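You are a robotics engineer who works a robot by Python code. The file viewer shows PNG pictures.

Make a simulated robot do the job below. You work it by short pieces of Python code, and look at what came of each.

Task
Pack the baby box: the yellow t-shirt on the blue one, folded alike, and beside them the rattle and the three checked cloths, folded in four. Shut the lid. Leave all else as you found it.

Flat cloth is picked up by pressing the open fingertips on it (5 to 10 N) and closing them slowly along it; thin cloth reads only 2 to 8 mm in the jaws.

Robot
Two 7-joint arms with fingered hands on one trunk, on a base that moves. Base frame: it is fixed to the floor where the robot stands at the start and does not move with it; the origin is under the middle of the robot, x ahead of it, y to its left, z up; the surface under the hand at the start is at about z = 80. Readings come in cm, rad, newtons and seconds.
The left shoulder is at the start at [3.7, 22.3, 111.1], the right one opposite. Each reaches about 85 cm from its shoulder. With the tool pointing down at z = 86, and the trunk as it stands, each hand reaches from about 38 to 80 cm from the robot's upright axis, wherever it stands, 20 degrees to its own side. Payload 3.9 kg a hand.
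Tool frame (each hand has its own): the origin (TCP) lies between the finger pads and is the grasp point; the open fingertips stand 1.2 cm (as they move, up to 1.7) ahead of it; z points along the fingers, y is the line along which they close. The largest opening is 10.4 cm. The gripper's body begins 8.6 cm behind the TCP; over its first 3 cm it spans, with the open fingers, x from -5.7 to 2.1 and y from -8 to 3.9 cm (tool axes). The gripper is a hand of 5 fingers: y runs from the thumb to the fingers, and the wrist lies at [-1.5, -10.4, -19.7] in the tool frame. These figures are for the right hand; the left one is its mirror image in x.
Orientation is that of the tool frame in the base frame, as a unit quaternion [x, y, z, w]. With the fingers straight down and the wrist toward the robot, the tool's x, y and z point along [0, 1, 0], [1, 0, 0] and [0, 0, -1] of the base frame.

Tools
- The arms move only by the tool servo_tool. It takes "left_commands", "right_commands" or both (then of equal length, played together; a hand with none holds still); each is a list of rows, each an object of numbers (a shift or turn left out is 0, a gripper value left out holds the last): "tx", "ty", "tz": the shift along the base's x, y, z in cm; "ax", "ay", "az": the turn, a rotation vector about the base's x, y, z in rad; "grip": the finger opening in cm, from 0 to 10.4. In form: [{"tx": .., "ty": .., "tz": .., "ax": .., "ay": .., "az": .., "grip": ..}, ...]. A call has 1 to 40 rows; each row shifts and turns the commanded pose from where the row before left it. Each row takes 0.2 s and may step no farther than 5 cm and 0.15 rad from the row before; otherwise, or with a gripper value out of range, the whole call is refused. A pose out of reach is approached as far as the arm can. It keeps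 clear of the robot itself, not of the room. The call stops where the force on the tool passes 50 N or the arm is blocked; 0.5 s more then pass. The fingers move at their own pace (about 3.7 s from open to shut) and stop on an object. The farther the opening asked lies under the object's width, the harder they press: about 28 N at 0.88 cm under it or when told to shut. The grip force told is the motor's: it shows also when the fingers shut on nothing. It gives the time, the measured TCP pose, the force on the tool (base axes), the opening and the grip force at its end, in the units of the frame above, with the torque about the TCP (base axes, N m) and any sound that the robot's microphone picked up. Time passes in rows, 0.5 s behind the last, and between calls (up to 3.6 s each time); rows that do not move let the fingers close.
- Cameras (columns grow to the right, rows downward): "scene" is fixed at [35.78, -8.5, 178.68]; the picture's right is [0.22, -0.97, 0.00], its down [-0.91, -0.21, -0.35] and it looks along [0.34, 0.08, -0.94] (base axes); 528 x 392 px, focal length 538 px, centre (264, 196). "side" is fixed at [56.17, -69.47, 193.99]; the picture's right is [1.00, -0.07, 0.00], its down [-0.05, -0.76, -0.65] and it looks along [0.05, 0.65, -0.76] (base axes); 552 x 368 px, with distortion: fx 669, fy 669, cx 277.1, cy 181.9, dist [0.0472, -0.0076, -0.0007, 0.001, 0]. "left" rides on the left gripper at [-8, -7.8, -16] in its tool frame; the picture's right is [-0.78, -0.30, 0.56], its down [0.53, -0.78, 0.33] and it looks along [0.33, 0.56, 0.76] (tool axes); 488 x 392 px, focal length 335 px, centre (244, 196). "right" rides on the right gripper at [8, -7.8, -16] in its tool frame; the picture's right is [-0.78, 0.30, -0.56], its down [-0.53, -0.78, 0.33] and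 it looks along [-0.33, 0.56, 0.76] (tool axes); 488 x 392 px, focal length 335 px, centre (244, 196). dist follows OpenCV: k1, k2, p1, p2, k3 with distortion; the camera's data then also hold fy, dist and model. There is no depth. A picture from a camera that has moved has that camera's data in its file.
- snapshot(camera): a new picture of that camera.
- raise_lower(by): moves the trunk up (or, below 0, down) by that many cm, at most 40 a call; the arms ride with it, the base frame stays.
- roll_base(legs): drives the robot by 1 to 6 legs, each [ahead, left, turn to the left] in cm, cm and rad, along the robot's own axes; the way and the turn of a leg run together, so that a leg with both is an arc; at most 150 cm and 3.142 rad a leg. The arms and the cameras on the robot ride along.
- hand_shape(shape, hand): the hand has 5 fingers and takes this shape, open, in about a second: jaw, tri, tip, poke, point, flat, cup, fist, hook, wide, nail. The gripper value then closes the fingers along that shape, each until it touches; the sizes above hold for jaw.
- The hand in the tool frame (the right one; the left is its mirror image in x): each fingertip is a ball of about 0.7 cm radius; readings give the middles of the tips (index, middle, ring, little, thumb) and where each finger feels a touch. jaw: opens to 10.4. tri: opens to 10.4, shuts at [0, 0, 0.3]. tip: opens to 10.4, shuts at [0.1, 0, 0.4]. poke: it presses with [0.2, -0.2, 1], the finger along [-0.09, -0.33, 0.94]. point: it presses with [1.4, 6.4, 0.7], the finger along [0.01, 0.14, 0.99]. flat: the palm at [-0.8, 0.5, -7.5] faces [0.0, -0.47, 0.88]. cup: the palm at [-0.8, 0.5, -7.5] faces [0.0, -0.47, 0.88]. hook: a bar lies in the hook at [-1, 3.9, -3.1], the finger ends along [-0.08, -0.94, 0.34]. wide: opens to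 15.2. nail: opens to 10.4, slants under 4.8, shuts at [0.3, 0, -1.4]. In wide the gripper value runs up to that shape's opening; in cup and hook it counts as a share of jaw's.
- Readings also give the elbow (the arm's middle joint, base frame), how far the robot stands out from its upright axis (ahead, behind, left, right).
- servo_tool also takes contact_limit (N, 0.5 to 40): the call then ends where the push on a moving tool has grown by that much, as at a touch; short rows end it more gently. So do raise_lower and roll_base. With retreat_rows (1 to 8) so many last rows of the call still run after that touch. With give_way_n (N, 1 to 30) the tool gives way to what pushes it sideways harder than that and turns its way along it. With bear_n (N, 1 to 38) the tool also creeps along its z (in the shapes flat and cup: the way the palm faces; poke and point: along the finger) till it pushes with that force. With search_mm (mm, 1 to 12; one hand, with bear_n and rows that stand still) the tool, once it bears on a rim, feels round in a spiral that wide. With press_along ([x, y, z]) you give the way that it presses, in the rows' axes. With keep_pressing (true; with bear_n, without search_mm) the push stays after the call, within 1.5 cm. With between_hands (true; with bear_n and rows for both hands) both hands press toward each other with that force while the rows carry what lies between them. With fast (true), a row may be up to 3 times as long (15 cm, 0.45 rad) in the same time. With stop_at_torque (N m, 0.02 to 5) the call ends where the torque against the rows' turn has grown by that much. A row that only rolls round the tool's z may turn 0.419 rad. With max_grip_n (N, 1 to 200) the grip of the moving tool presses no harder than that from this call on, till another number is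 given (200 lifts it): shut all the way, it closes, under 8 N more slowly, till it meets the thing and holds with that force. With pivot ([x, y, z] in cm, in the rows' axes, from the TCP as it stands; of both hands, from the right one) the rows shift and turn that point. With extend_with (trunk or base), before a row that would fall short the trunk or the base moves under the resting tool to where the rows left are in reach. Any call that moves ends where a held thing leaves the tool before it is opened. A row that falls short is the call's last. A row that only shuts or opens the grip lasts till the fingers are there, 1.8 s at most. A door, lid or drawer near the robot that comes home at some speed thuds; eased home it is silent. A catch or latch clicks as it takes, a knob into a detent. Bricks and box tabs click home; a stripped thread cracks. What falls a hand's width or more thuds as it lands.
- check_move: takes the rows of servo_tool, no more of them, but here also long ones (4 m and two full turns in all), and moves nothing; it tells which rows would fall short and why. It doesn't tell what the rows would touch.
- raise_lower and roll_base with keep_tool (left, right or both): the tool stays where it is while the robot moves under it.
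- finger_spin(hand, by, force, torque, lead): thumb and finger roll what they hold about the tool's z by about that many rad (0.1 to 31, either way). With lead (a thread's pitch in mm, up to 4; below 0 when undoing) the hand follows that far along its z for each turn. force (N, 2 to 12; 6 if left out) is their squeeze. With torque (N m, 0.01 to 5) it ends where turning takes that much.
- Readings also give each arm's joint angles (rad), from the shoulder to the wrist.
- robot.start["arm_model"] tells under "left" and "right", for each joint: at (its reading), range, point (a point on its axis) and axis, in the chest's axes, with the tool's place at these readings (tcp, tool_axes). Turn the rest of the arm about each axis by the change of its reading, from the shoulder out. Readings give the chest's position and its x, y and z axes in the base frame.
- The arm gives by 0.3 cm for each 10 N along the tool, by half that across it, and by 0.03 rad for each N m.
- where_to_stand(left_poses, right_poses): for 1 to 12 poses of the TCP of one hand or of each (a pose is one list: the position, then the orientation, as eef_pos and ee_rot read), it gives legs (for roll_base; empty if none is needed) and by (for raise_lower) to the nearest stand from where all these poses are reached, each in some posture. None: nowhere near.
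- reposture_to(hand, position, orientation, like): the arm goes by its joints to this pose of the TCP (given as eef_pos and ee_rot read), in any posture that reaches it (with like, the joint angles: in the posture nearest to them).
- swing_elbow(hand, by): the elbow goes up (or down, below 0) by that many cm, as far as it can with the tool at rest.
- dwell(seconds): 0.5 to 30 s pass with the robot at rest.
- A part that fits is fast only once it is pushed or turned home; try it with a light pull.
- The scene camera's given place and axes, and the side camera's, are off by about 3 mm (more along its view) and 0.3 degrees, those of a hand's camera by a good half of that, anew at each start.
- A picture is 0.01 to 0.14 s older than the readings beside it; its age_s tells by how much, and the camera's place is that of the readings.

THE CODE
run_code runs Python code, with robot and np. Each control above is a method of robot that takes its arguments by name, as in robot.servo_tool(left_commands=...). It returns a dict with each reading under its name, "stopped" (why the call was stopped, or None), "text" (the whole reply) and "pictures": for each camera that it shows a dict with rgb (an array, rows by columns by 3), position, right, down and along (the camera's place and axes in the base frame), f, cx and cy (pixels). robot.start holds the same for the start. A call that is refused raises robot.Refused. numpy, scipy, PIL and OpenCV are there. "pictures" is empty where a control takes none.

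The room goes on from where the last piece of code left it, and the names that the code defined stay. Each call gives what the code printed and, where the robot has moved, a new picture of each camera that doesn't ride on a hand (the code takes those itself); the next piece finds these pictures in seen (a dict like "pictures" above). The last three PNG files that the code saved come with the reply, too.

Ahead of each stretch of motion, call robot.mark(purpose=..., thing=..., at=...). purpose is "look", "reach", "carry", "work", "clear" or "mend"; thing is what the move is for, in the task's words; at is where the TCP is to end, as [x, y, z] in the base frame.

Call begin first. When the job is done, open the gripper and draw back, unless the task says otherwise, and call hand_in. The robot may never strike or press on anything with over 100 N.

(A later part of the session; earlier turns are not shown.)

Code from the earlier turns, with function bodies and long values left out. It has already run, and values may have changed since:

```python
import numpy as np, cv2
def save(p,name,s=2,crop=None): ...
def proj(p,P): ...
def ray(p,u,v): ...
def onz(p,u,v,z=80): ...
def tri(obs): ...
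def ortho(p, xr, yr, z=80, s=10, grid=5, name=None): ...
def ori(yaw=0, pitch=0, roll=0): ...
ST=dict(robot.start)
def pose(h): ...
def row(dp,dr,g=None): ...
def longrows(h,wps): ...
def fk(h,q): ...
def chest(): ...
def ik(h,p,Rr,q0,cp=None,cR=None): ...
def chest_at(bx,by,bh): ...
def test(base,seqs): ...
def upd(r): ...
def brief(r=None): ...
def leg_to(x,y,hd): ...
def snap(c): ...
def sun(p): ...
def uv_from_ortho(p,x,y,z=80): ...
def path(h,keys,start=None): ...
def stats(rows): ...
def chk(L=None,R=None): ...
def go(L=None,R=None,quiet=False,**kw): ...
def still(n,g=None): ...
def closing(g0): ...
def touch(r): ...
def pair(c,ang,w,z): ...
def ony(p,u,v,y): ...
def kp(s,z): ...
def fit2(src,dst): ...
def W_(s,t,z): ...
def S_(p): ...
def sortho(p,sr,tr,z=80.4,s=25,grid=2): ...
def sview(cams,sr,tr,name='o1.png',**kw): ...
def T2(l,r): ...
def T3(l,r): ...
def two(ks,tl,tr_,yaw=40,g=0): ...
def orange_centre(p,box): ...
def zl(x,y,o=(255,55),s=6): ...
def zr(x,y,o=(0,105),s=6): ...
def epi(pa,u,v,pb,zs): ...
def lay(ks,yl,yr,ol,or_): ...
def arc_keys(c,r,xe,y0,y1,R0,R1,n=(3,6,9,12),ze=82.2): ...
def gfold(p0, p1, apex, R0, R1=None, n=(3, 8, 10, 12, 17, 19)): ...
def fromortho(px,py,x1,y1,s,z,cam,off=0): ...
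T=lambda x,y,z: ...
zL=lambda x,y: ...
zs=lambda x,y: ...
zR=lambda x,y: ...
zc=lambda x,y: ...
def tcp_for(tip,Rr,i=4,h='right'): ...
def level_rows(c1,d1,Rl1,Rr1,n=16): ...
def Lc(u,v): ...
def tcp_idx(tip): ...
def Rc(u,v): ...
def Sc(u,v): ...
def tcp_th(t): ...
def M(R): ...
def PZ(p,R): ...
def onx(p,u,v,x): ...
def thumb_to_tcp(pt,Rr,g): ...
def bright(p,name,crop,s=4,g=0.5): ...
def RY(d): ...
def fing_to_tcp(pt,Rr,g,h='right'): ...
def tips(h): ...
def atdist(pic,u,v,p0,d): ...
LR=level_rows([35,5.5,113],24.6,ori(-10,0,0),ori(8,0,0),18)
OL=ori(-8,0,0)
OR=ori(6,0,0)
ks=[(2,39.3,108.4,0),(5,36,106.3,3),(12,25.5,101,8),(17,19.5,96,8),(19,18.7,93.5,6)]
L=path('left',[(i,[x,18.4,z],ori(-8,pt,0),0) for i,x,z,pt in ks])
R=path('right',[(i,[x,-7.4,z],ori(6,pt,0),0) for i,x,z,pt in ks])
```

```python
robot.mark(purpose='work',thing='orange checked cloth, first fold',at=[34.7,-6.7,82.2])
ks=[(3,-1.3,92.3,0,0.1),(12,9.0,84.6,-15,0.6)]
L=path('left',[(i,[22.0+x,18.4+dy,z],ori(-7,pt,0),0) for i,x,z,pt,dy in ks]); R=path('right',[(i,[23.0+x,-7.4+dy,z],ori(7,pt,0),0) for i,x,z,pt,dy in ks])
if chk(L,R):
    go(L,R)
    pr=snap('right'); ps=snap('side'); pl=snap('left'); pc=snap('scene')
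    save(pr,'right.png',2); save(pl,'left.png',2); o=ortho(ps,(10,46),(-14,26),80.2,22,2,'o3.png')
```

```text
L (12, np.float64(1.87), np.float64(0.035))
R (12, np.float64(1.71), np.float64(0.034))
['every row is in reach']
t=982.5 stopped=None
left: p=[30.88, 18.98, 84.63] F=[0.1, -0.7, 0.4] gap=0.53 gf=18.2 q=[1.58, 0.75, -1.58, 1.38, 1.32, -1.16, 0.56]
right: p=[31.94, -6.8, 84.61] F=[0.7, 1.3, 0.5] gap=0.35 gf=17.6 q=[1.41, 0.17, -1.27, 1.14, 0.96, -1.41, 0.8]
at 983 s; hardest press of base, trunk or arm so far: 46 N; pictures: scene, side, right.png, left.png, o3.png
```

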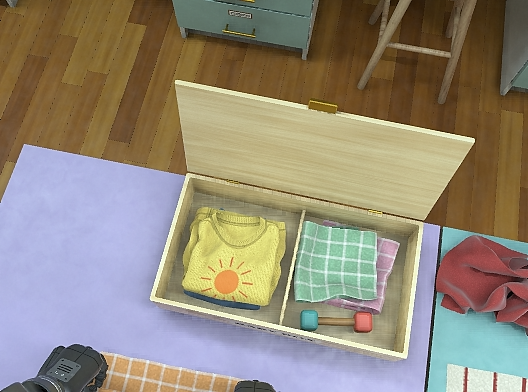

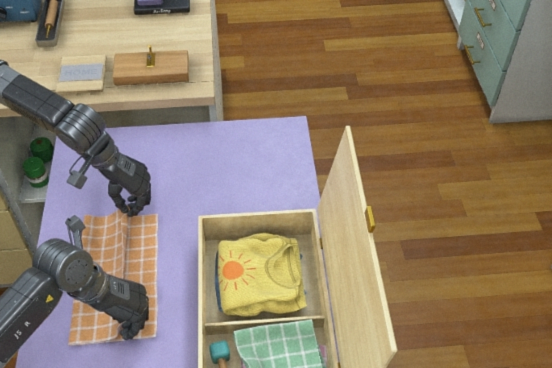

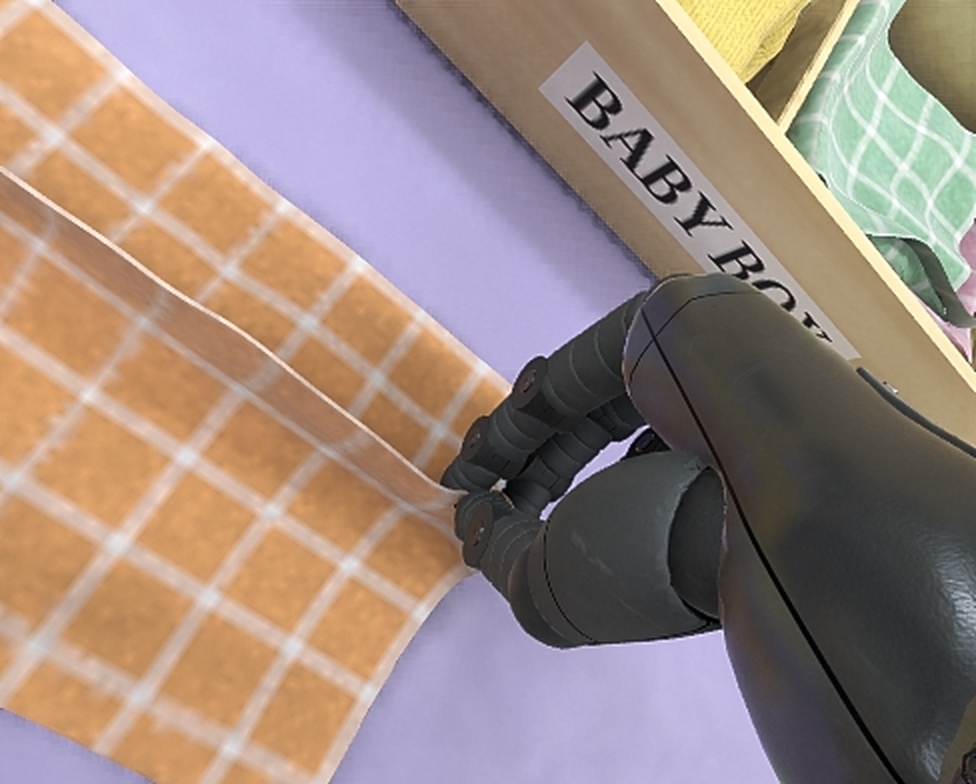

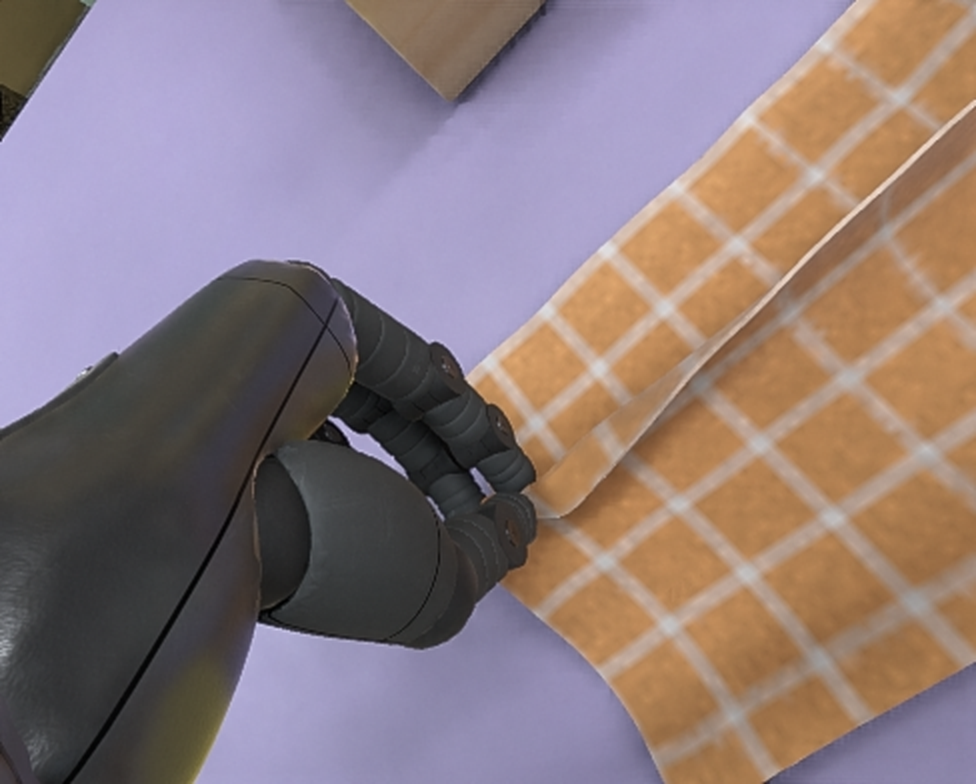

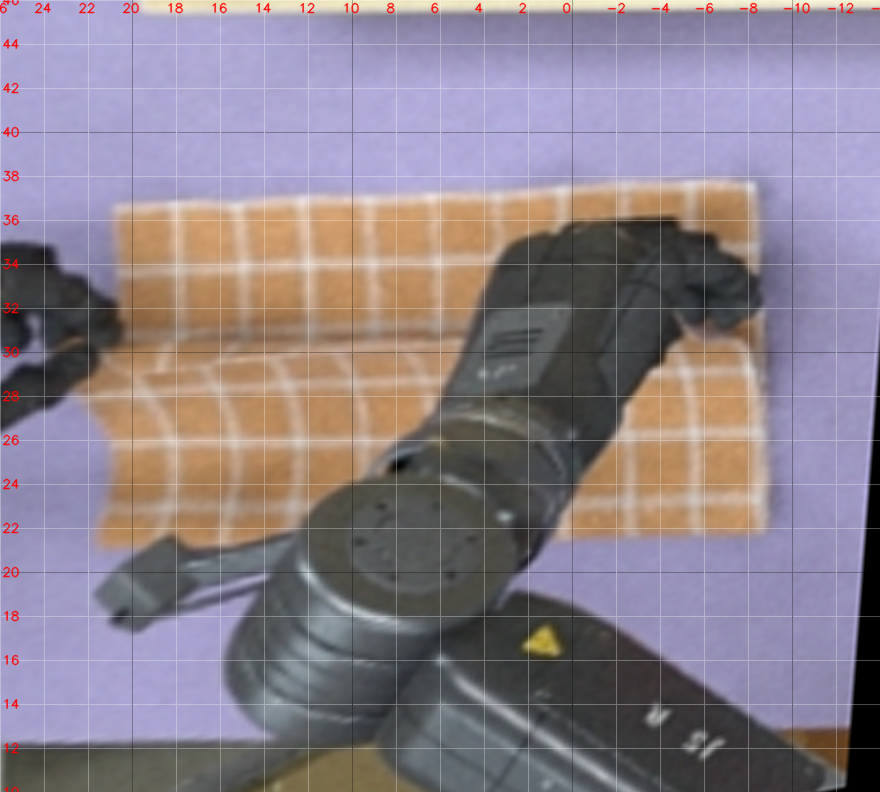

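```python
L=path('left',[(6,[34.0,18.8,82.2],ori(-7,-18,0),0)]); R=path('right',[(6,[34.8,-6.8,82.2],ori(7,-18,0),0)])
if chk(L,R):
    go(L,R)
    pr=snap('right'); ps=snap('side'); pl=snap('left'); pc=snap('scene')
    o=ortho(pl,(18,42),(0,24),80.5,32,2,'o1.png'); o=ortho(pr,(18,42),(-12,12),80.5,32,2,'o2.png'); o=ortho(ps,(10,46),(-14,26),80.4,22,2,'o3.png')
```

```text
L (6, np.float64(0.66), np.float64(0.009))
R (6, np.float64(0.62), np.float64(0.01))
['every row is in reach']
t=985.2 stopped=None
left: p=[34.1, 18.83, 82.14] F=[-0.3, -0.6, 0.2] gap=0.53 gf=17.6 q=[1.54, 0.61, -1.57, 1.11, 1.37, -1.16, 0.42]
right: p=[34.86, -6.72, 82.24] F=[1.1, 1.8, 1.2] gap=0.35 gf=17.8 q=[1.42, 0.04, -1.26, 0.81, 1.0, -1.35, 0.63]
at 985 s; hardest press of base, trunk or arm so far: 46 N; pictures: scene, side, o1.png, o2.png, o3.png
```

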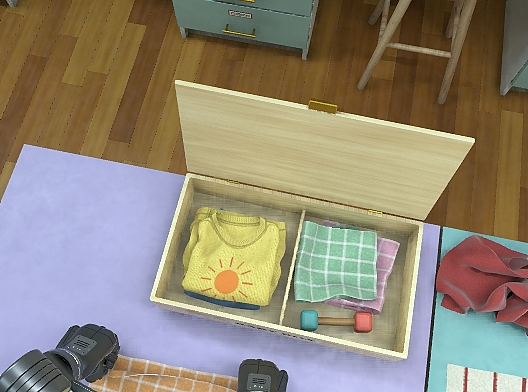

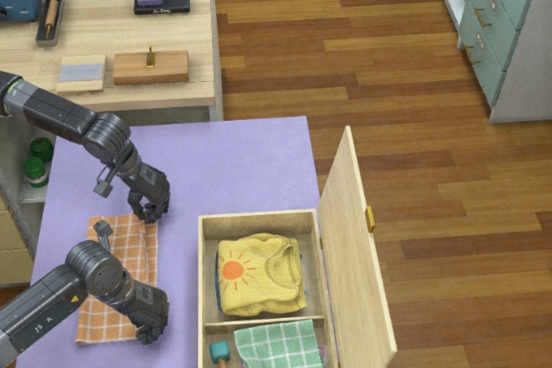

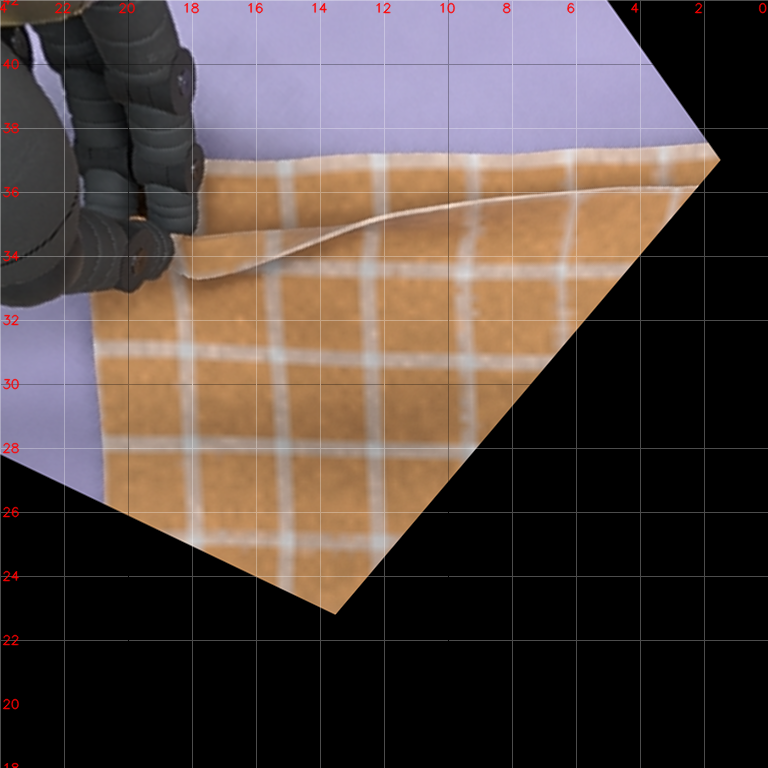

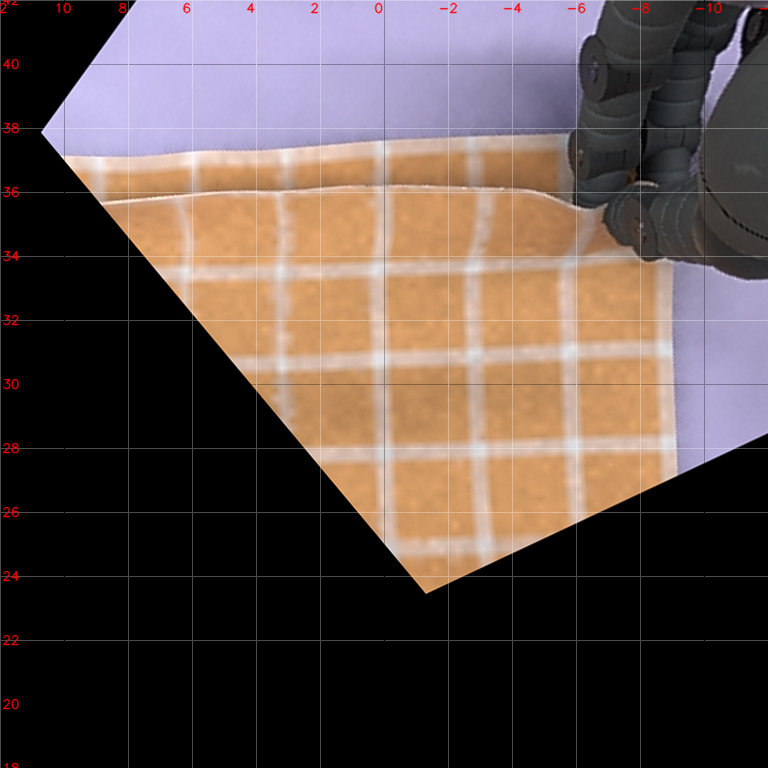

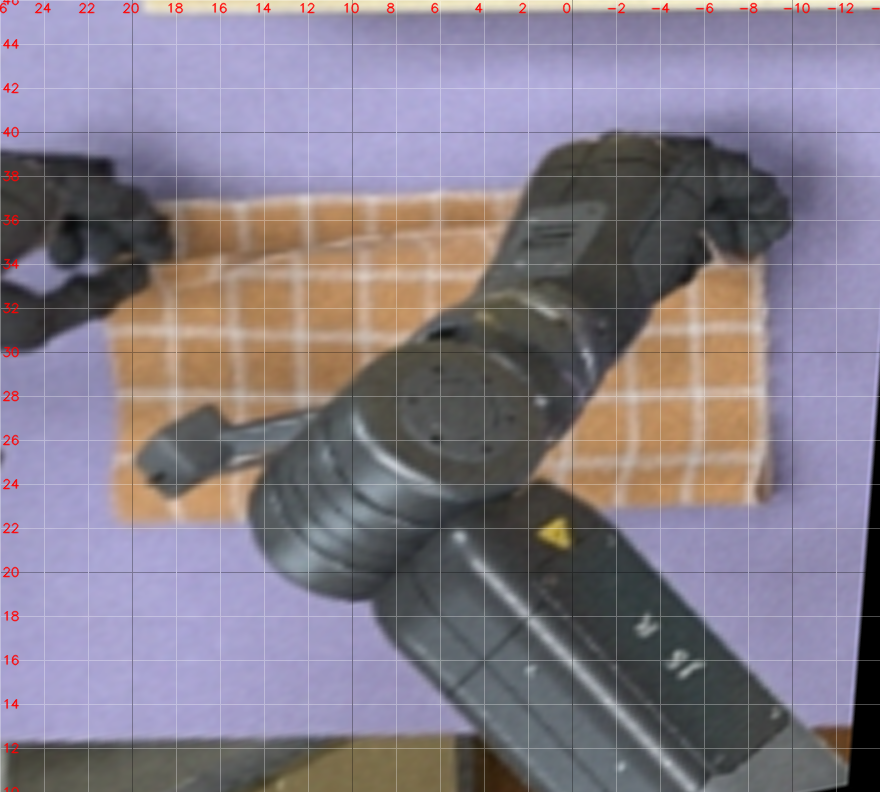

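```python
L=path('left',[(2,[34.3,18.8,82.1],ori(-7,-18,0),0),(7,[35.9,18.8,82.0],ori(-7,-8,0),2.8)]); R=path('right',[(2,[35.5,-6.7,82.15],ori(7,-18,0),0),(7,[37.0,-6.7,82.0],ori(7,-8,0),2.8)])
if chk(L,R):
    go(L,R)
    pr=snap('right'); ps=snap('side'); pl=snap('left'); pc=snap('scene')
    save(pr,'right.png',2); save(pl,'left.png',2); o=ortho(ps,(10,46),(-14,26),80.4,22,2,'o3.png')
```

```text
L (7, np.float64(0.45), np.float64(0.035))
R (7, np.float64(0.33), np.float64(0.035))
['every row is in reach']
t=987.2 stopped=None
left: p=[35.91, 18.82, 82.01] F=[-0.2, -0.2, -0.1] gap=2.79 gf=0.0 q=[1.53, 0.67, -1.59, 1.22, 1.26, -0.98, 0.52]
right: p=[36.97, -6.7, 81.97] F=[1.2, 1.4, 0.9] gap=2.97 gf=0.1 q=[1.4, 0.11, -1.32, 0.96, 0.9, -1.2, 0.74]
at 987 s; hardest press of base, trunk or arm so far: 46 N; pictures: scene, side, right.png, left.png, o3.png
```

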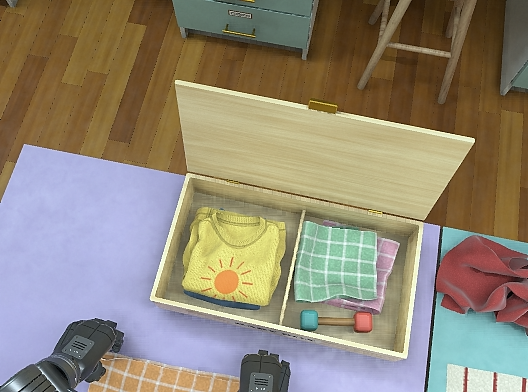

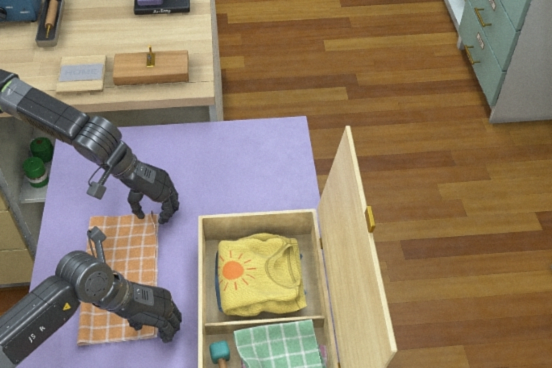

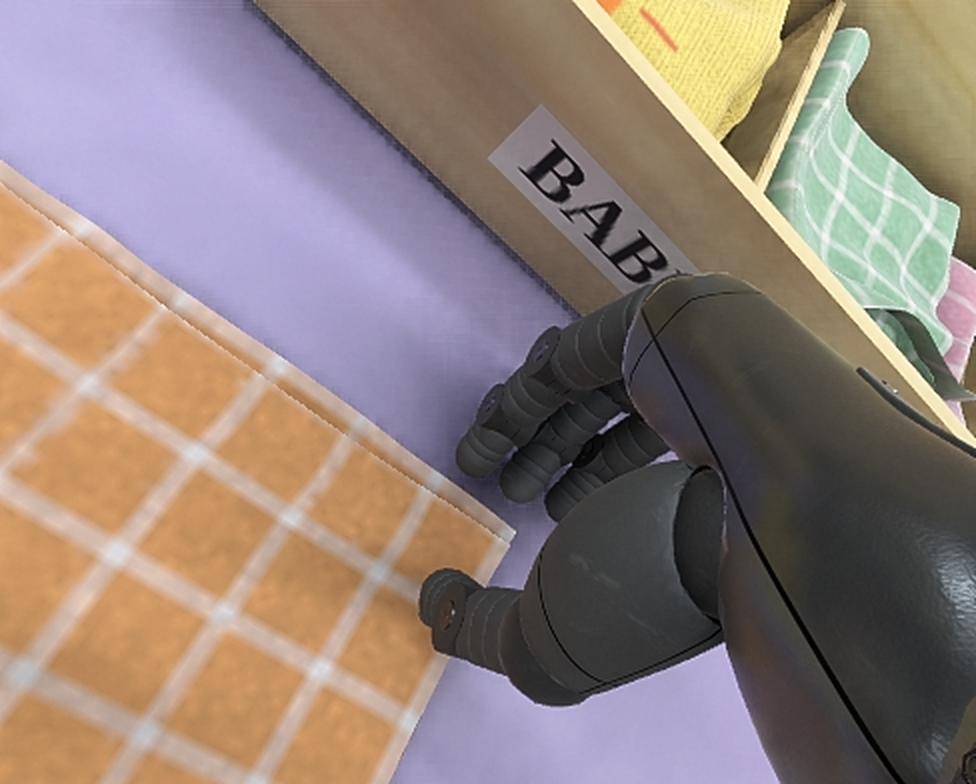

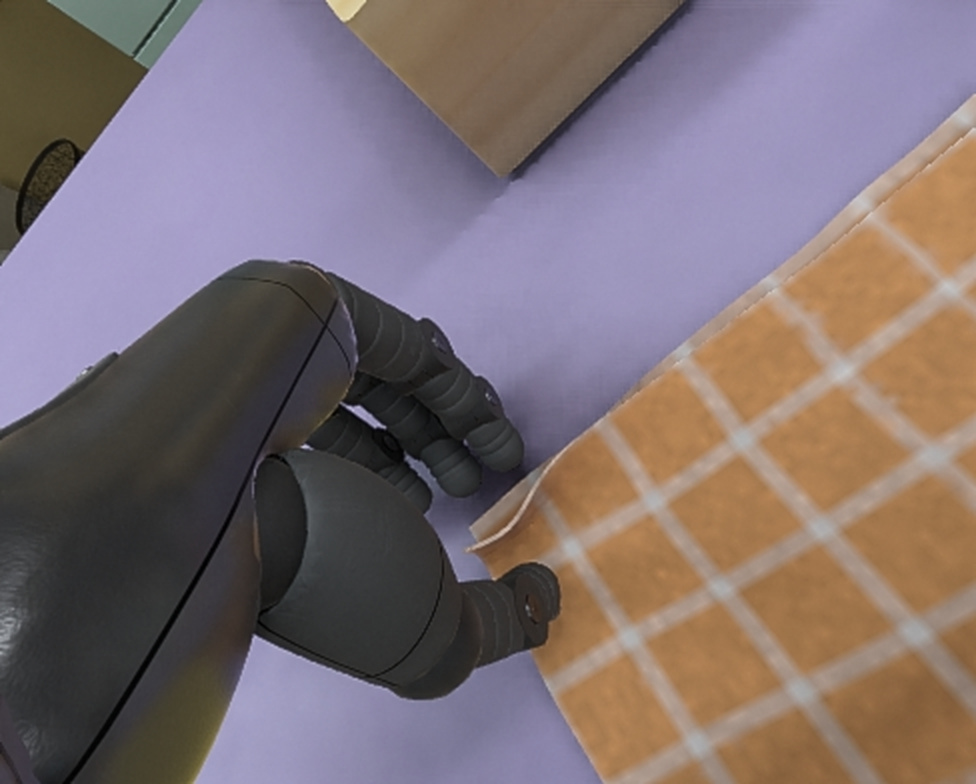

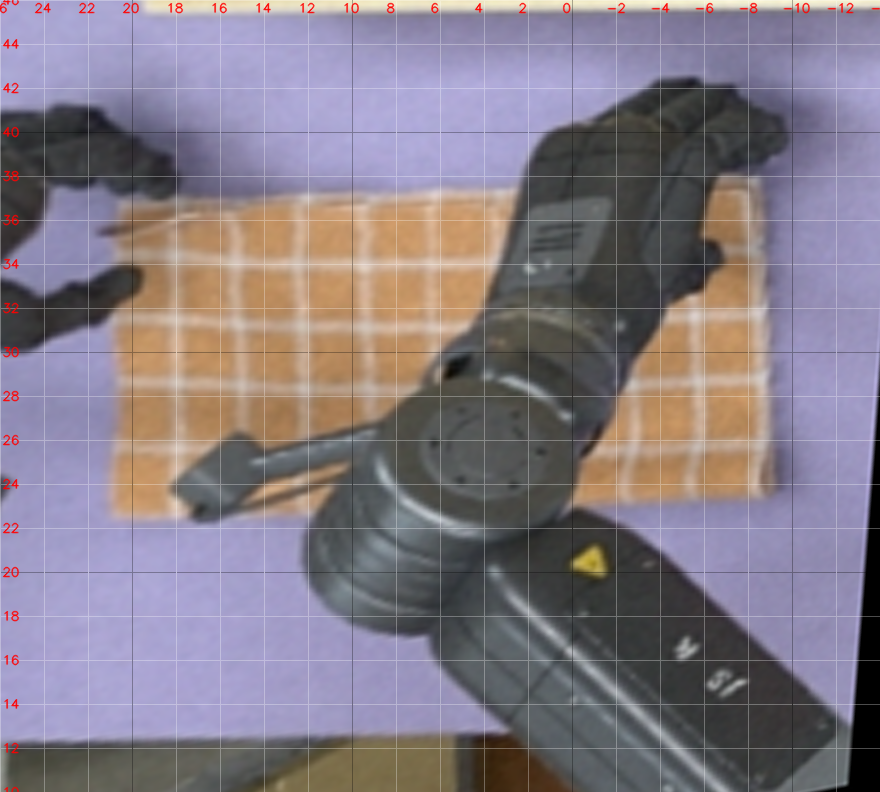

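```python
robot.mark(purpose='reach',thing='orange checked cloth',at=[30.1,5.9,81.3])
L=path('left',[(4,[39.3,19.7,81.7],ori(-7,0,0),2.8),(7,[38.5,23,86],ori(-10,4,0),3.0),(16,[29,29,92],ori(-18,14,0),4.5),(22,[27,29,92],ori(-18,14,0),5.0)])
R=path('right',[(3,[36.5,-6.5,85],ori(12,-4,0),4.3),(17,[30.4,5,85.5],ori(84,1,0),10.4),(22,[30.1,5.9,81.7],ori(87,1,0),10.4)])
R2=path('right',[(3,[36.5,-6.5,85],ori(12,-4,0),4.3),(17,[30.4,5,85.5],ori(84,1,0),10.4),(22,[30.1,5.9,81.2],ori(87,1,0),10.4),(30,[28.7,4.6,81.2],ori(40,1,0),10.4),(37,[27,3.3,81.2],ori(-2,1,0),10.4),(40,[24.2,3,81.2],ori(-8,1,0),10.4)])
if chk(L+still(18),R2):
    go(L,R,quiet=True)
    robot.mark(purpose='work',thing='orange checked cloth',at=[24.2,3,81.2])
    go(None,still(4),bear_n=6,press_along=[0,0,-1])
    p,_=pose('right')
    go(None,path('right',[(9,[28.7,4.6,p[2]],ori(42,1,0),10.4)]),bear_n=6,press_along=[0,0,-1])
    pr=snap('right'); ps=snap('side')
    save(pr,'right.png',2); o=ortho(ps,(6,46),(-14,26),80.4,22,2,'o3.png')
```

```text
L (40, np.float64(2.29), np.float64(0.035))
R (40, np.float64(1.3), np.float64(0.105))
['every row is in reach']
t=993.2 stopped=None
left: p=[26.98, 28.96, 92.05] F=[0.0, -0.1, 0.0] gap=4.84 gf=0.0 q=[1.52, 1.3, -1.47, 1.8, 1.29, -0.67, 0.3]
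right: p=[30.13, 5.88, 81.23] F=[0.8, 1.2, 2.1] gap=9.57 gf=0.1 q=[1.41, -0.09, -1.34, 0.65, 1.74, -1.07, -0.95]
t=995.7 stopped=None
left: p=[26.98, 28.96, 92.03] F=[0.2, 0.0, 0.0] gap=4.84 gf=0.2 q=[1.52, 1.3, -1.47, 1.8, 1.29, -0.67, 0.3]
right: p=[28.7, 4.64, 81.16] F=[1.6, 1.0, 6.4] gap=9.11 gf=0.0 q=[1.44, 0.13, -1.57, 1.26, 1.04, -0.87, 0.54]
at 996 s; hardest press of base, trunk or arm so far: 46 N; pictures: scene, side, right.png, o3.png
```

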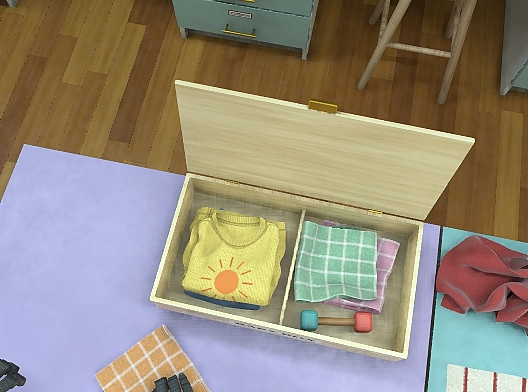

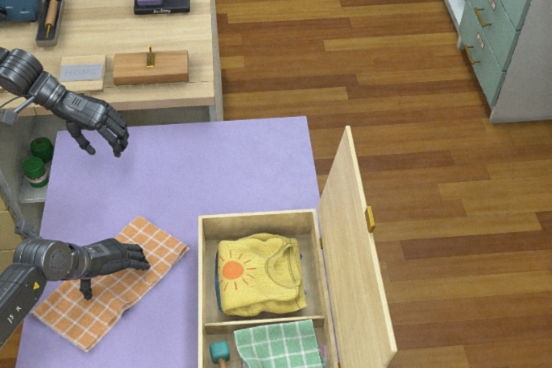

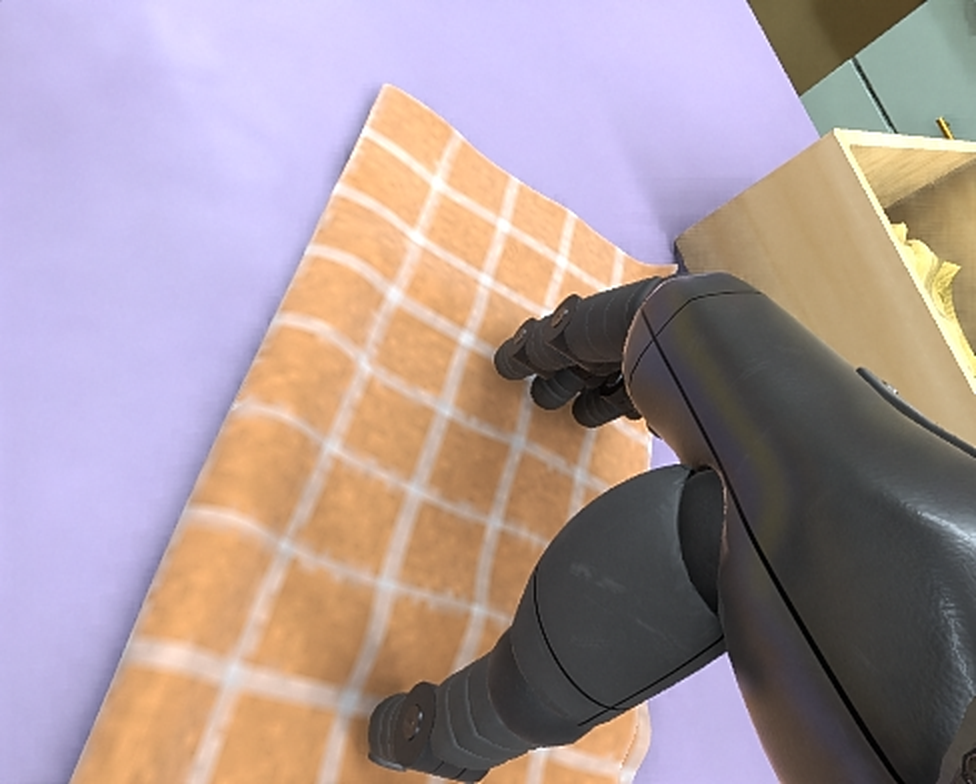

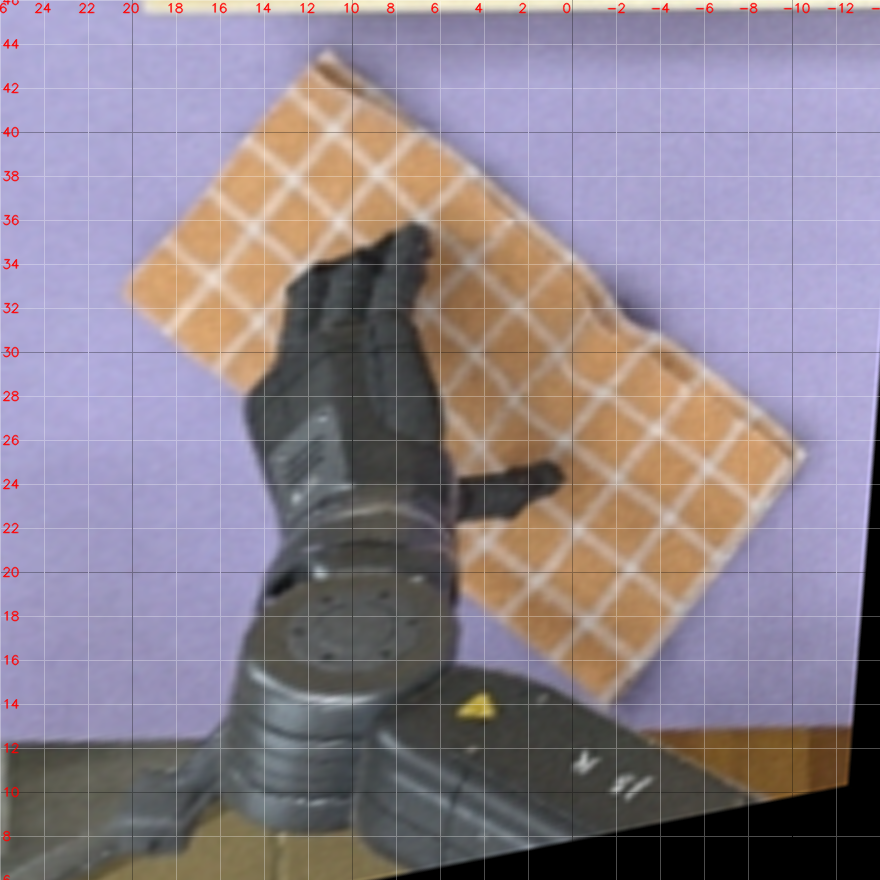

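```python
p,_=pose('right')
R=path('right',[(10,[27.3,3.3,p[2]],ori(-3,1,0),10.4),(15,[23.5,3,p[2]],ori(-8,1,0),10.4)])
if chk(None,R):
    go(None,R,bear_n=6,press_along=[0,0,-1])
    robot.mark(purpose='reach',thing='orange checked cloth, near end',at=[7,-2,80.5])
    R=path('right',[(3,[23.3,2.6,84.6],ori(-4,4,0),10.0),(11,[17,-2.5,87],ori(18,22,5),6.5),(16,[11,-2.8,85.8],ori(20,44,2),6),(19,[7.8,-2.6,83.3],ori(20,54,0),6),(22,[7.3,-2.2,80.3],ori(20,64,0),6)])
    L=path('left',[(3,[26,26.5,91],ori(-18,15,-1),5.3),(11,[18,12.5,87],ori(-20,24,-5),6),(16,[11.5,10.2,85.8],ori(-20,46,-2),6),(19,[8,9.6,83.3],ori(-20,55,0),6),(22,[7.3,9,80.6],ori(-20,64,0),6)])
    ok=chk(L,R)
    cp=np.array(ST['chest position']); cR=np.array(ST['chest axes']).T; q=np.array(ST['left_joint angles'])
    for P,o_ in (([18,12.5,87],ori(-20,24,-5)),([11.5,10.2,85.8],ori(-20,46,-2)),([8,9.6,83.3],ori(-20,55,0)),([7.3,9,80.6],ori(-20,64,0)),([13.3,8,79.5],ori(-20,72,0))):
        q,ep,er,pts=ik('left',np.array(P,float),o_,q,cp,cR); print(q,pts[3])
    ps=snap('side'); o=ortho(ps,(4,44),(-14,26),80.3,22,2,'o3.png')
```

```text
R (15, np.float64(0.97), np.float64(0.079))
['every row is in reach']
t=1001.9 stopped=None
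left: p=[26.98, 28.97, 92.05] F=[0.3, 0.0, 0.1] gap=4.84 gf=0.1 q=[1.52, 1.3, -1.47, 1.8, 1.29, -0.67, 0.3]
right: p=[23.53, 2.94, 81.19] F=[2.7, 2.5, 7.3] gap=9.13 gf=0.0 q=[1.37, 0.03, -1.54, 1.47, 0.61, -1.56, 1.59]
L (22, np.float64(2.49), np.float64(0.077))
R (22, np.float64(1.53), np.float64(0.077))
['every row is in reach']
[ 1.03  1.2  -1.27  2.29  0.31 -0.77  1.2 ] [-13.78  46.5  103.52]
[ 0.61  1.22 -1.34  2.43 -0.84 -0.9   1.78] [-18.16  46.63  99.79]
[ 0.45  1.16 -1.44  2.35 -1.31 -1.04  1.97] [-19.62  45.81  97.19]
[ 0.4   1.05 -1.5   2.15 -1.61 -1.16  2.14] [-19.55  44.07  94.02]
[ 0.49  0.91 -1.47  1.9  -1.69 -1.18  2.31] [-16.5   41.17  91.1 ]
at 1003 s; hardest press of base, trunk or arm so far: 46 N; pictures: scene, side, o3.png
```

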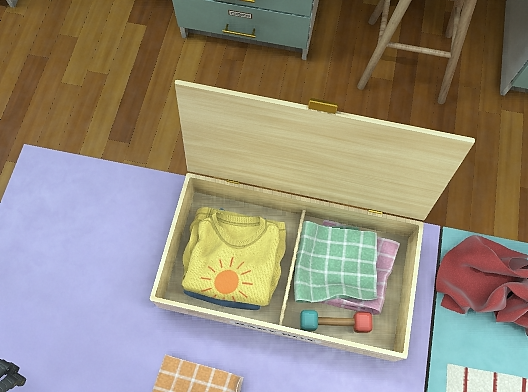

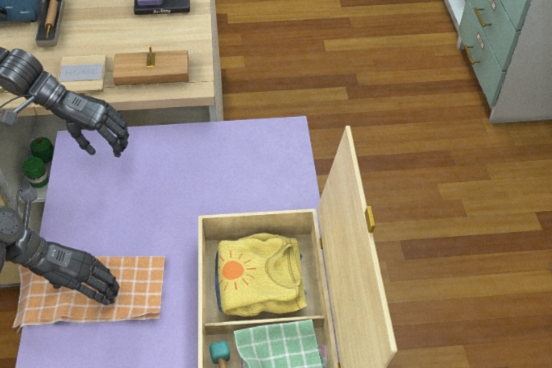

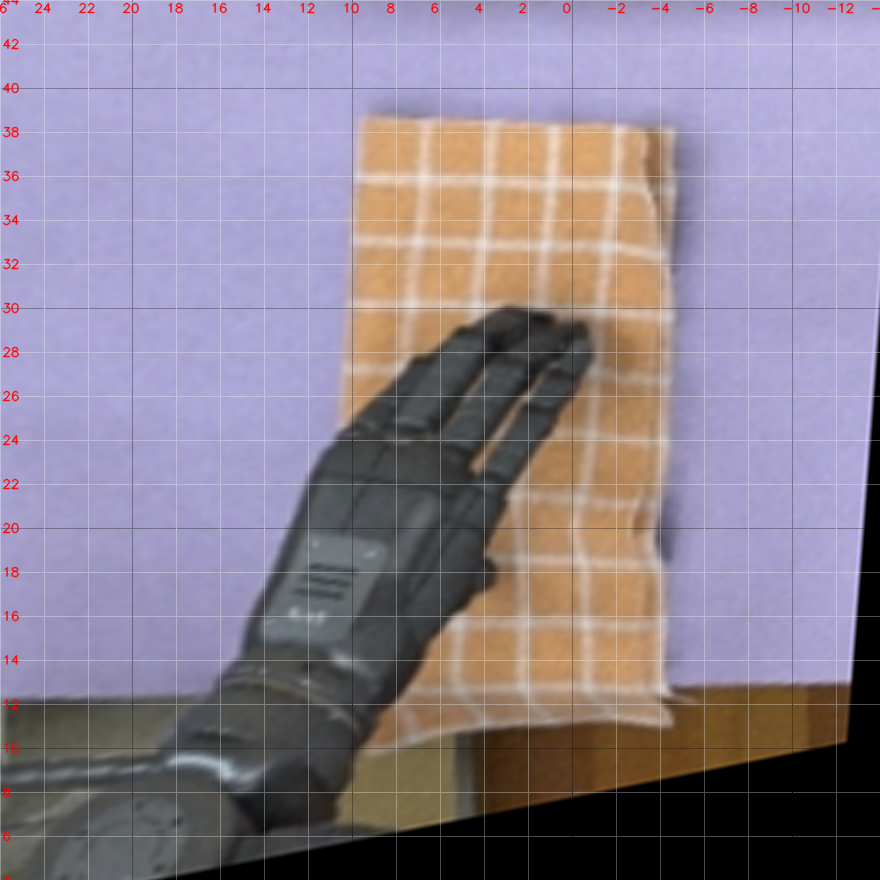

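```python
go(L,R)
print(ST['left_elbow'],ST['right_elbow'])
pr=snap('right'); ps=snap('side'); pl=snap('left')
bright(pl,'left.png',(200,120,488,350),4,0.7); bright(pr,'right.png',(20,110,300,360),4,0.7); o=ortho(ps,(4,44),(-14,26),80.3,22,2,'o3.png')
```

```text
t=1010.0 stopped=None
left: p=[7.26, 9.04, 80.62] F=[0.6, 0.4, -0.2] gap=5.85 gf=0.1 q=[0.42, 1.06, -1.54, 2.15, -1.61, -1.18, 2.15]
right: p=[7.21, -2.23, 79.94] F=[0.9, 1.8, 1.2] gap=6.12 gf=0.0 q=[0.89, 0.36, -2.07, 1.98, -1.19, -1.67, 1.8]
[-19.1, 43.9, 94.3] [-3.1, -38.2, 88.5]
at 1010 s; hardest press of base, trunk or arm so far: 46 N; pictures: scene, side, left.png, right.png, o3.png
```

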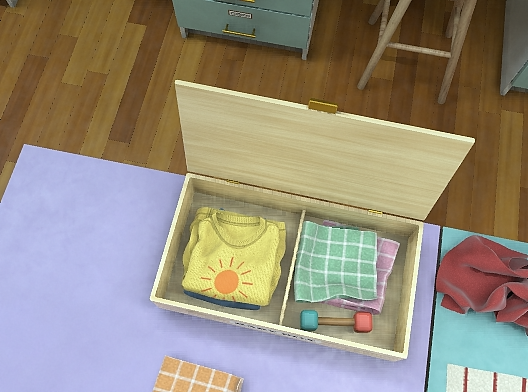

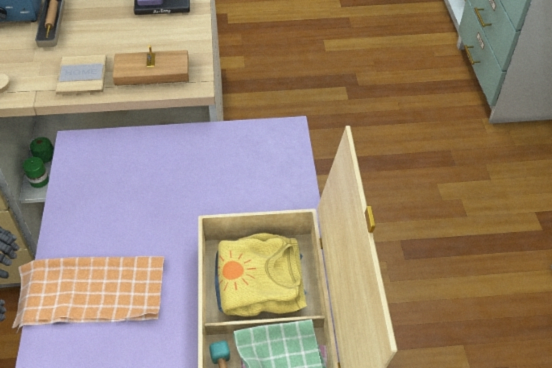

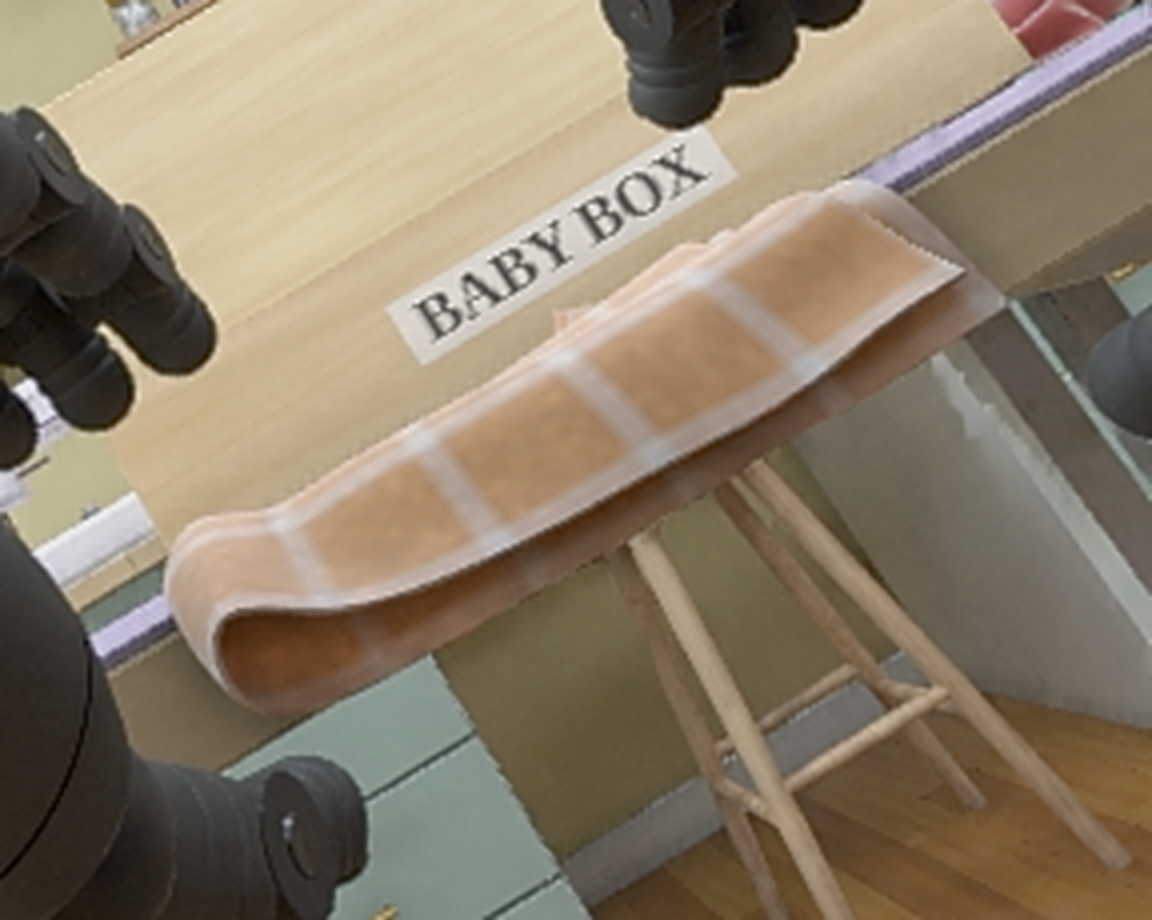

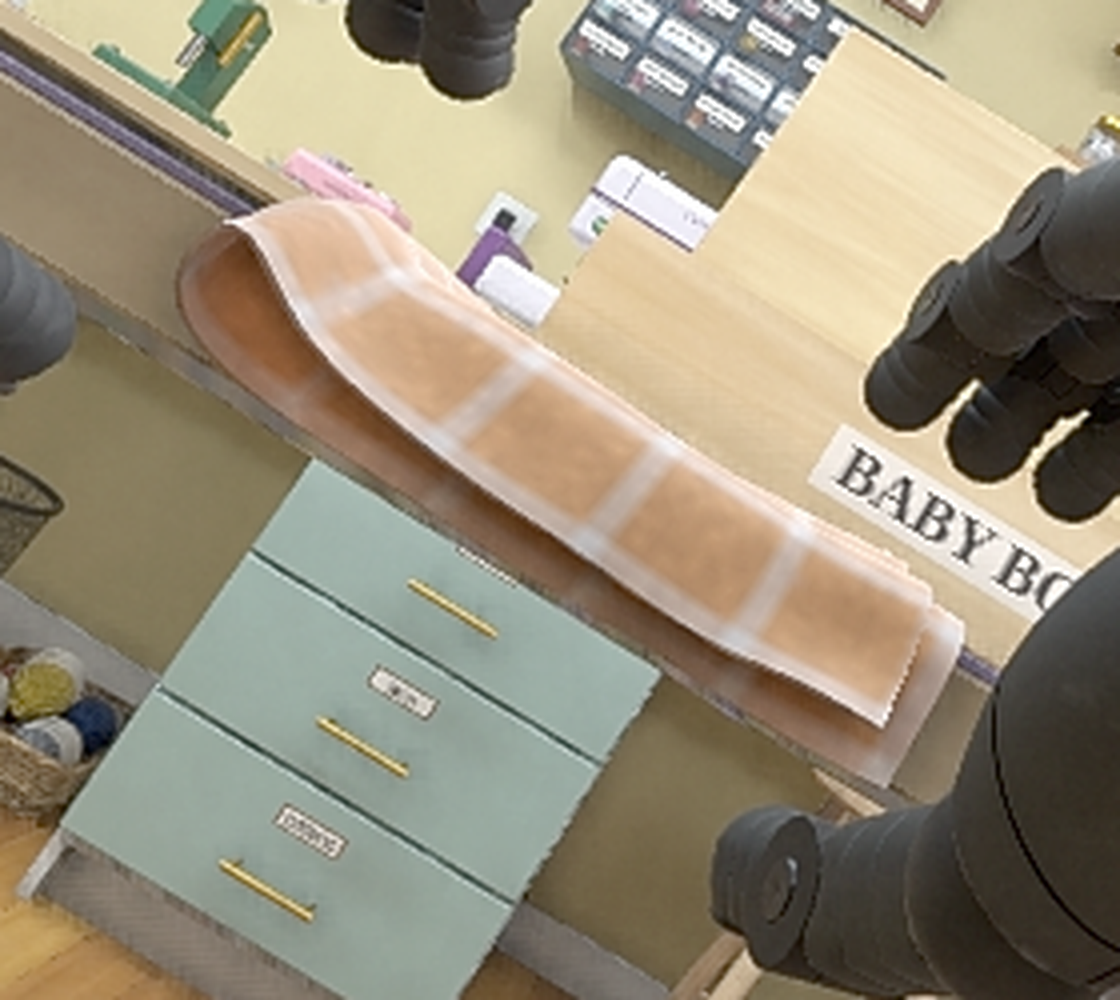

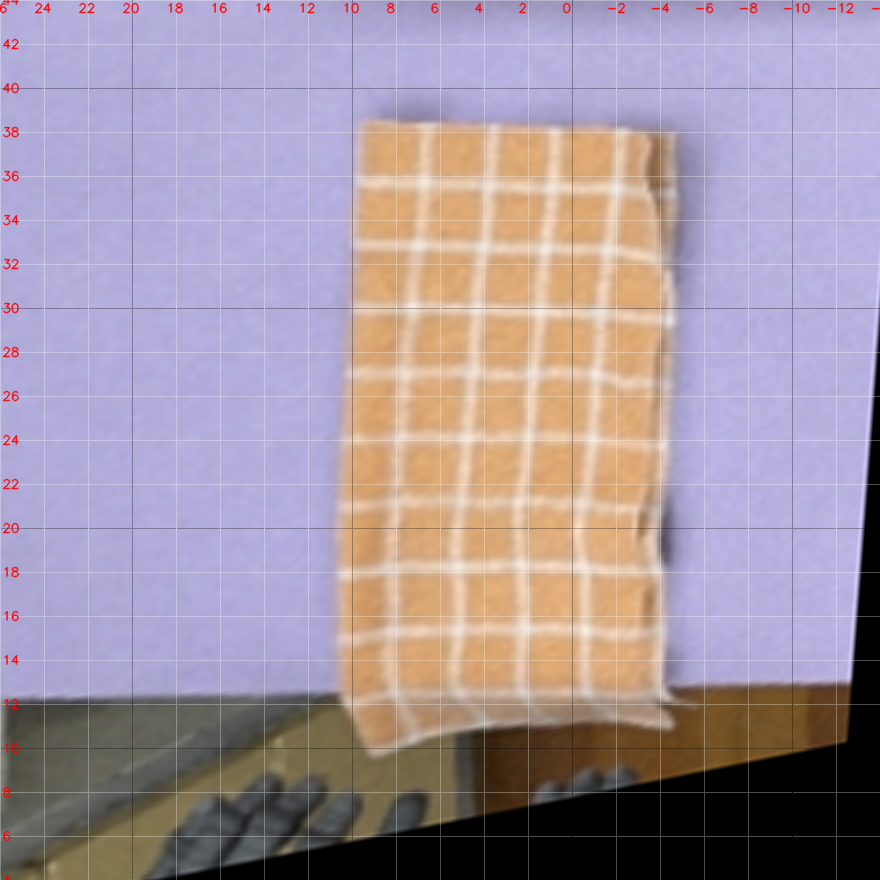

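```python
def LP(u,v): return (pl,200+u/4,120+v/4)
def RP(u,v): return (pr,20+u/4,110+v/4)
for nm,a_,b_ in (('Bcorner',(1005,303),(885,788)),('Tcorner',(964,271),(884,727)),('B4',(830,413),(725,706)),('B1',(372,665),(287,412)),('B2',(530,585),(425,510)),('T1',(322,608),(312,335))):
    print(nm,tri([LP(*a_),RP(*b_)]))
```

```text
Bcorner (array([11.85, -4.64, 77.32]), [array([-0.4, -0.5]), array([-0.3,  0.5])])
Tcorner (array([10.99, -3.97, 78.24]), [array([-0.5, -0.8]), array([-0.5,  0.7])])
B4 (array([13.23, -1.57, 76.99]), [array([0.3, 0.4]), array([ 0.3, -0.4])])
B1 (array([12.69,  7.94, 77.43]), [array([0.3, 0.6]), array([ 0.5, -0.5])])
B2 (array([12.37,  4.82, 77.26]), [array([0.2, 0.4]), array([ 0.3, -0.4])])
T1 (array([12.12,  8.17, 78.81]), [array([0.1, 0.1]), array([ 0.1, -0.1])])
at 1010 s; hardest press of base, trunk or arm so far: 46 N; pictures: none, as the robot has not moved
```

```python
def SP(x,y,z=80.3):
    uv=proj(ps,[x,y,z])[0]; return (ps,float(uv[0]),float(uv[1]))
print('Tcorner',tri([LP(964,271),RP(884,727),SP(10.9,-4.6)]))
print('Bcorner',tri([LP(1005,303),RP(885,788),SP(12.1,-5.6)]))
print('T1',tri([LP(322,608),RP(312,335),SP(10.3,6.9)]))
print('T2',tri([LP(500,545),RP(440,440),SP(10.9,3.9)]))
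print('edge side',[onz(ps,*SP(x,y)[1:],80).round(2) for x,y in ((12.85,-8),(12.4,14))])
print('edge hand', onx(pl,200+900/4,120+190/4,12.55), onx(pl,200+1010/4,120+300/4,12.55))
save(ps,'side.png',12,(0,245,60,340))
```

```text
Tcorner (array([10.16, -3.64, 78.35]), [array([ 0.5, -1.8]), array([-2.8, -1.6]), array([0. , 0.7])])
Bcorner (array([11.01, -4.26, 77.47]), [array([-0.2, -1.4]), array([-3. , -2.3]), array([-0.2,  1.2])])
T1 (array([ 9.91,  7.77, 78.97]), [array([ 4.8, -2.7]), array([-4.7, -4. ]), array([0.7, 0.1])])
T2 (array([10.25,  4.99, 78.47]), [array([ 0.8, -2.7]), array([-3.2, -0.8]), array([0.3, 0.4])])
edge side [array([12.74, -7.83, 80.  ]), array([12.29, 14.23, 80.  ])]
edge hand [12.55 -4.67 79.81] [12.55 -5.11 77.18]
at 1010 s; hardest press of base, trunk or arm so far: 46 N; pictures: side.png
```

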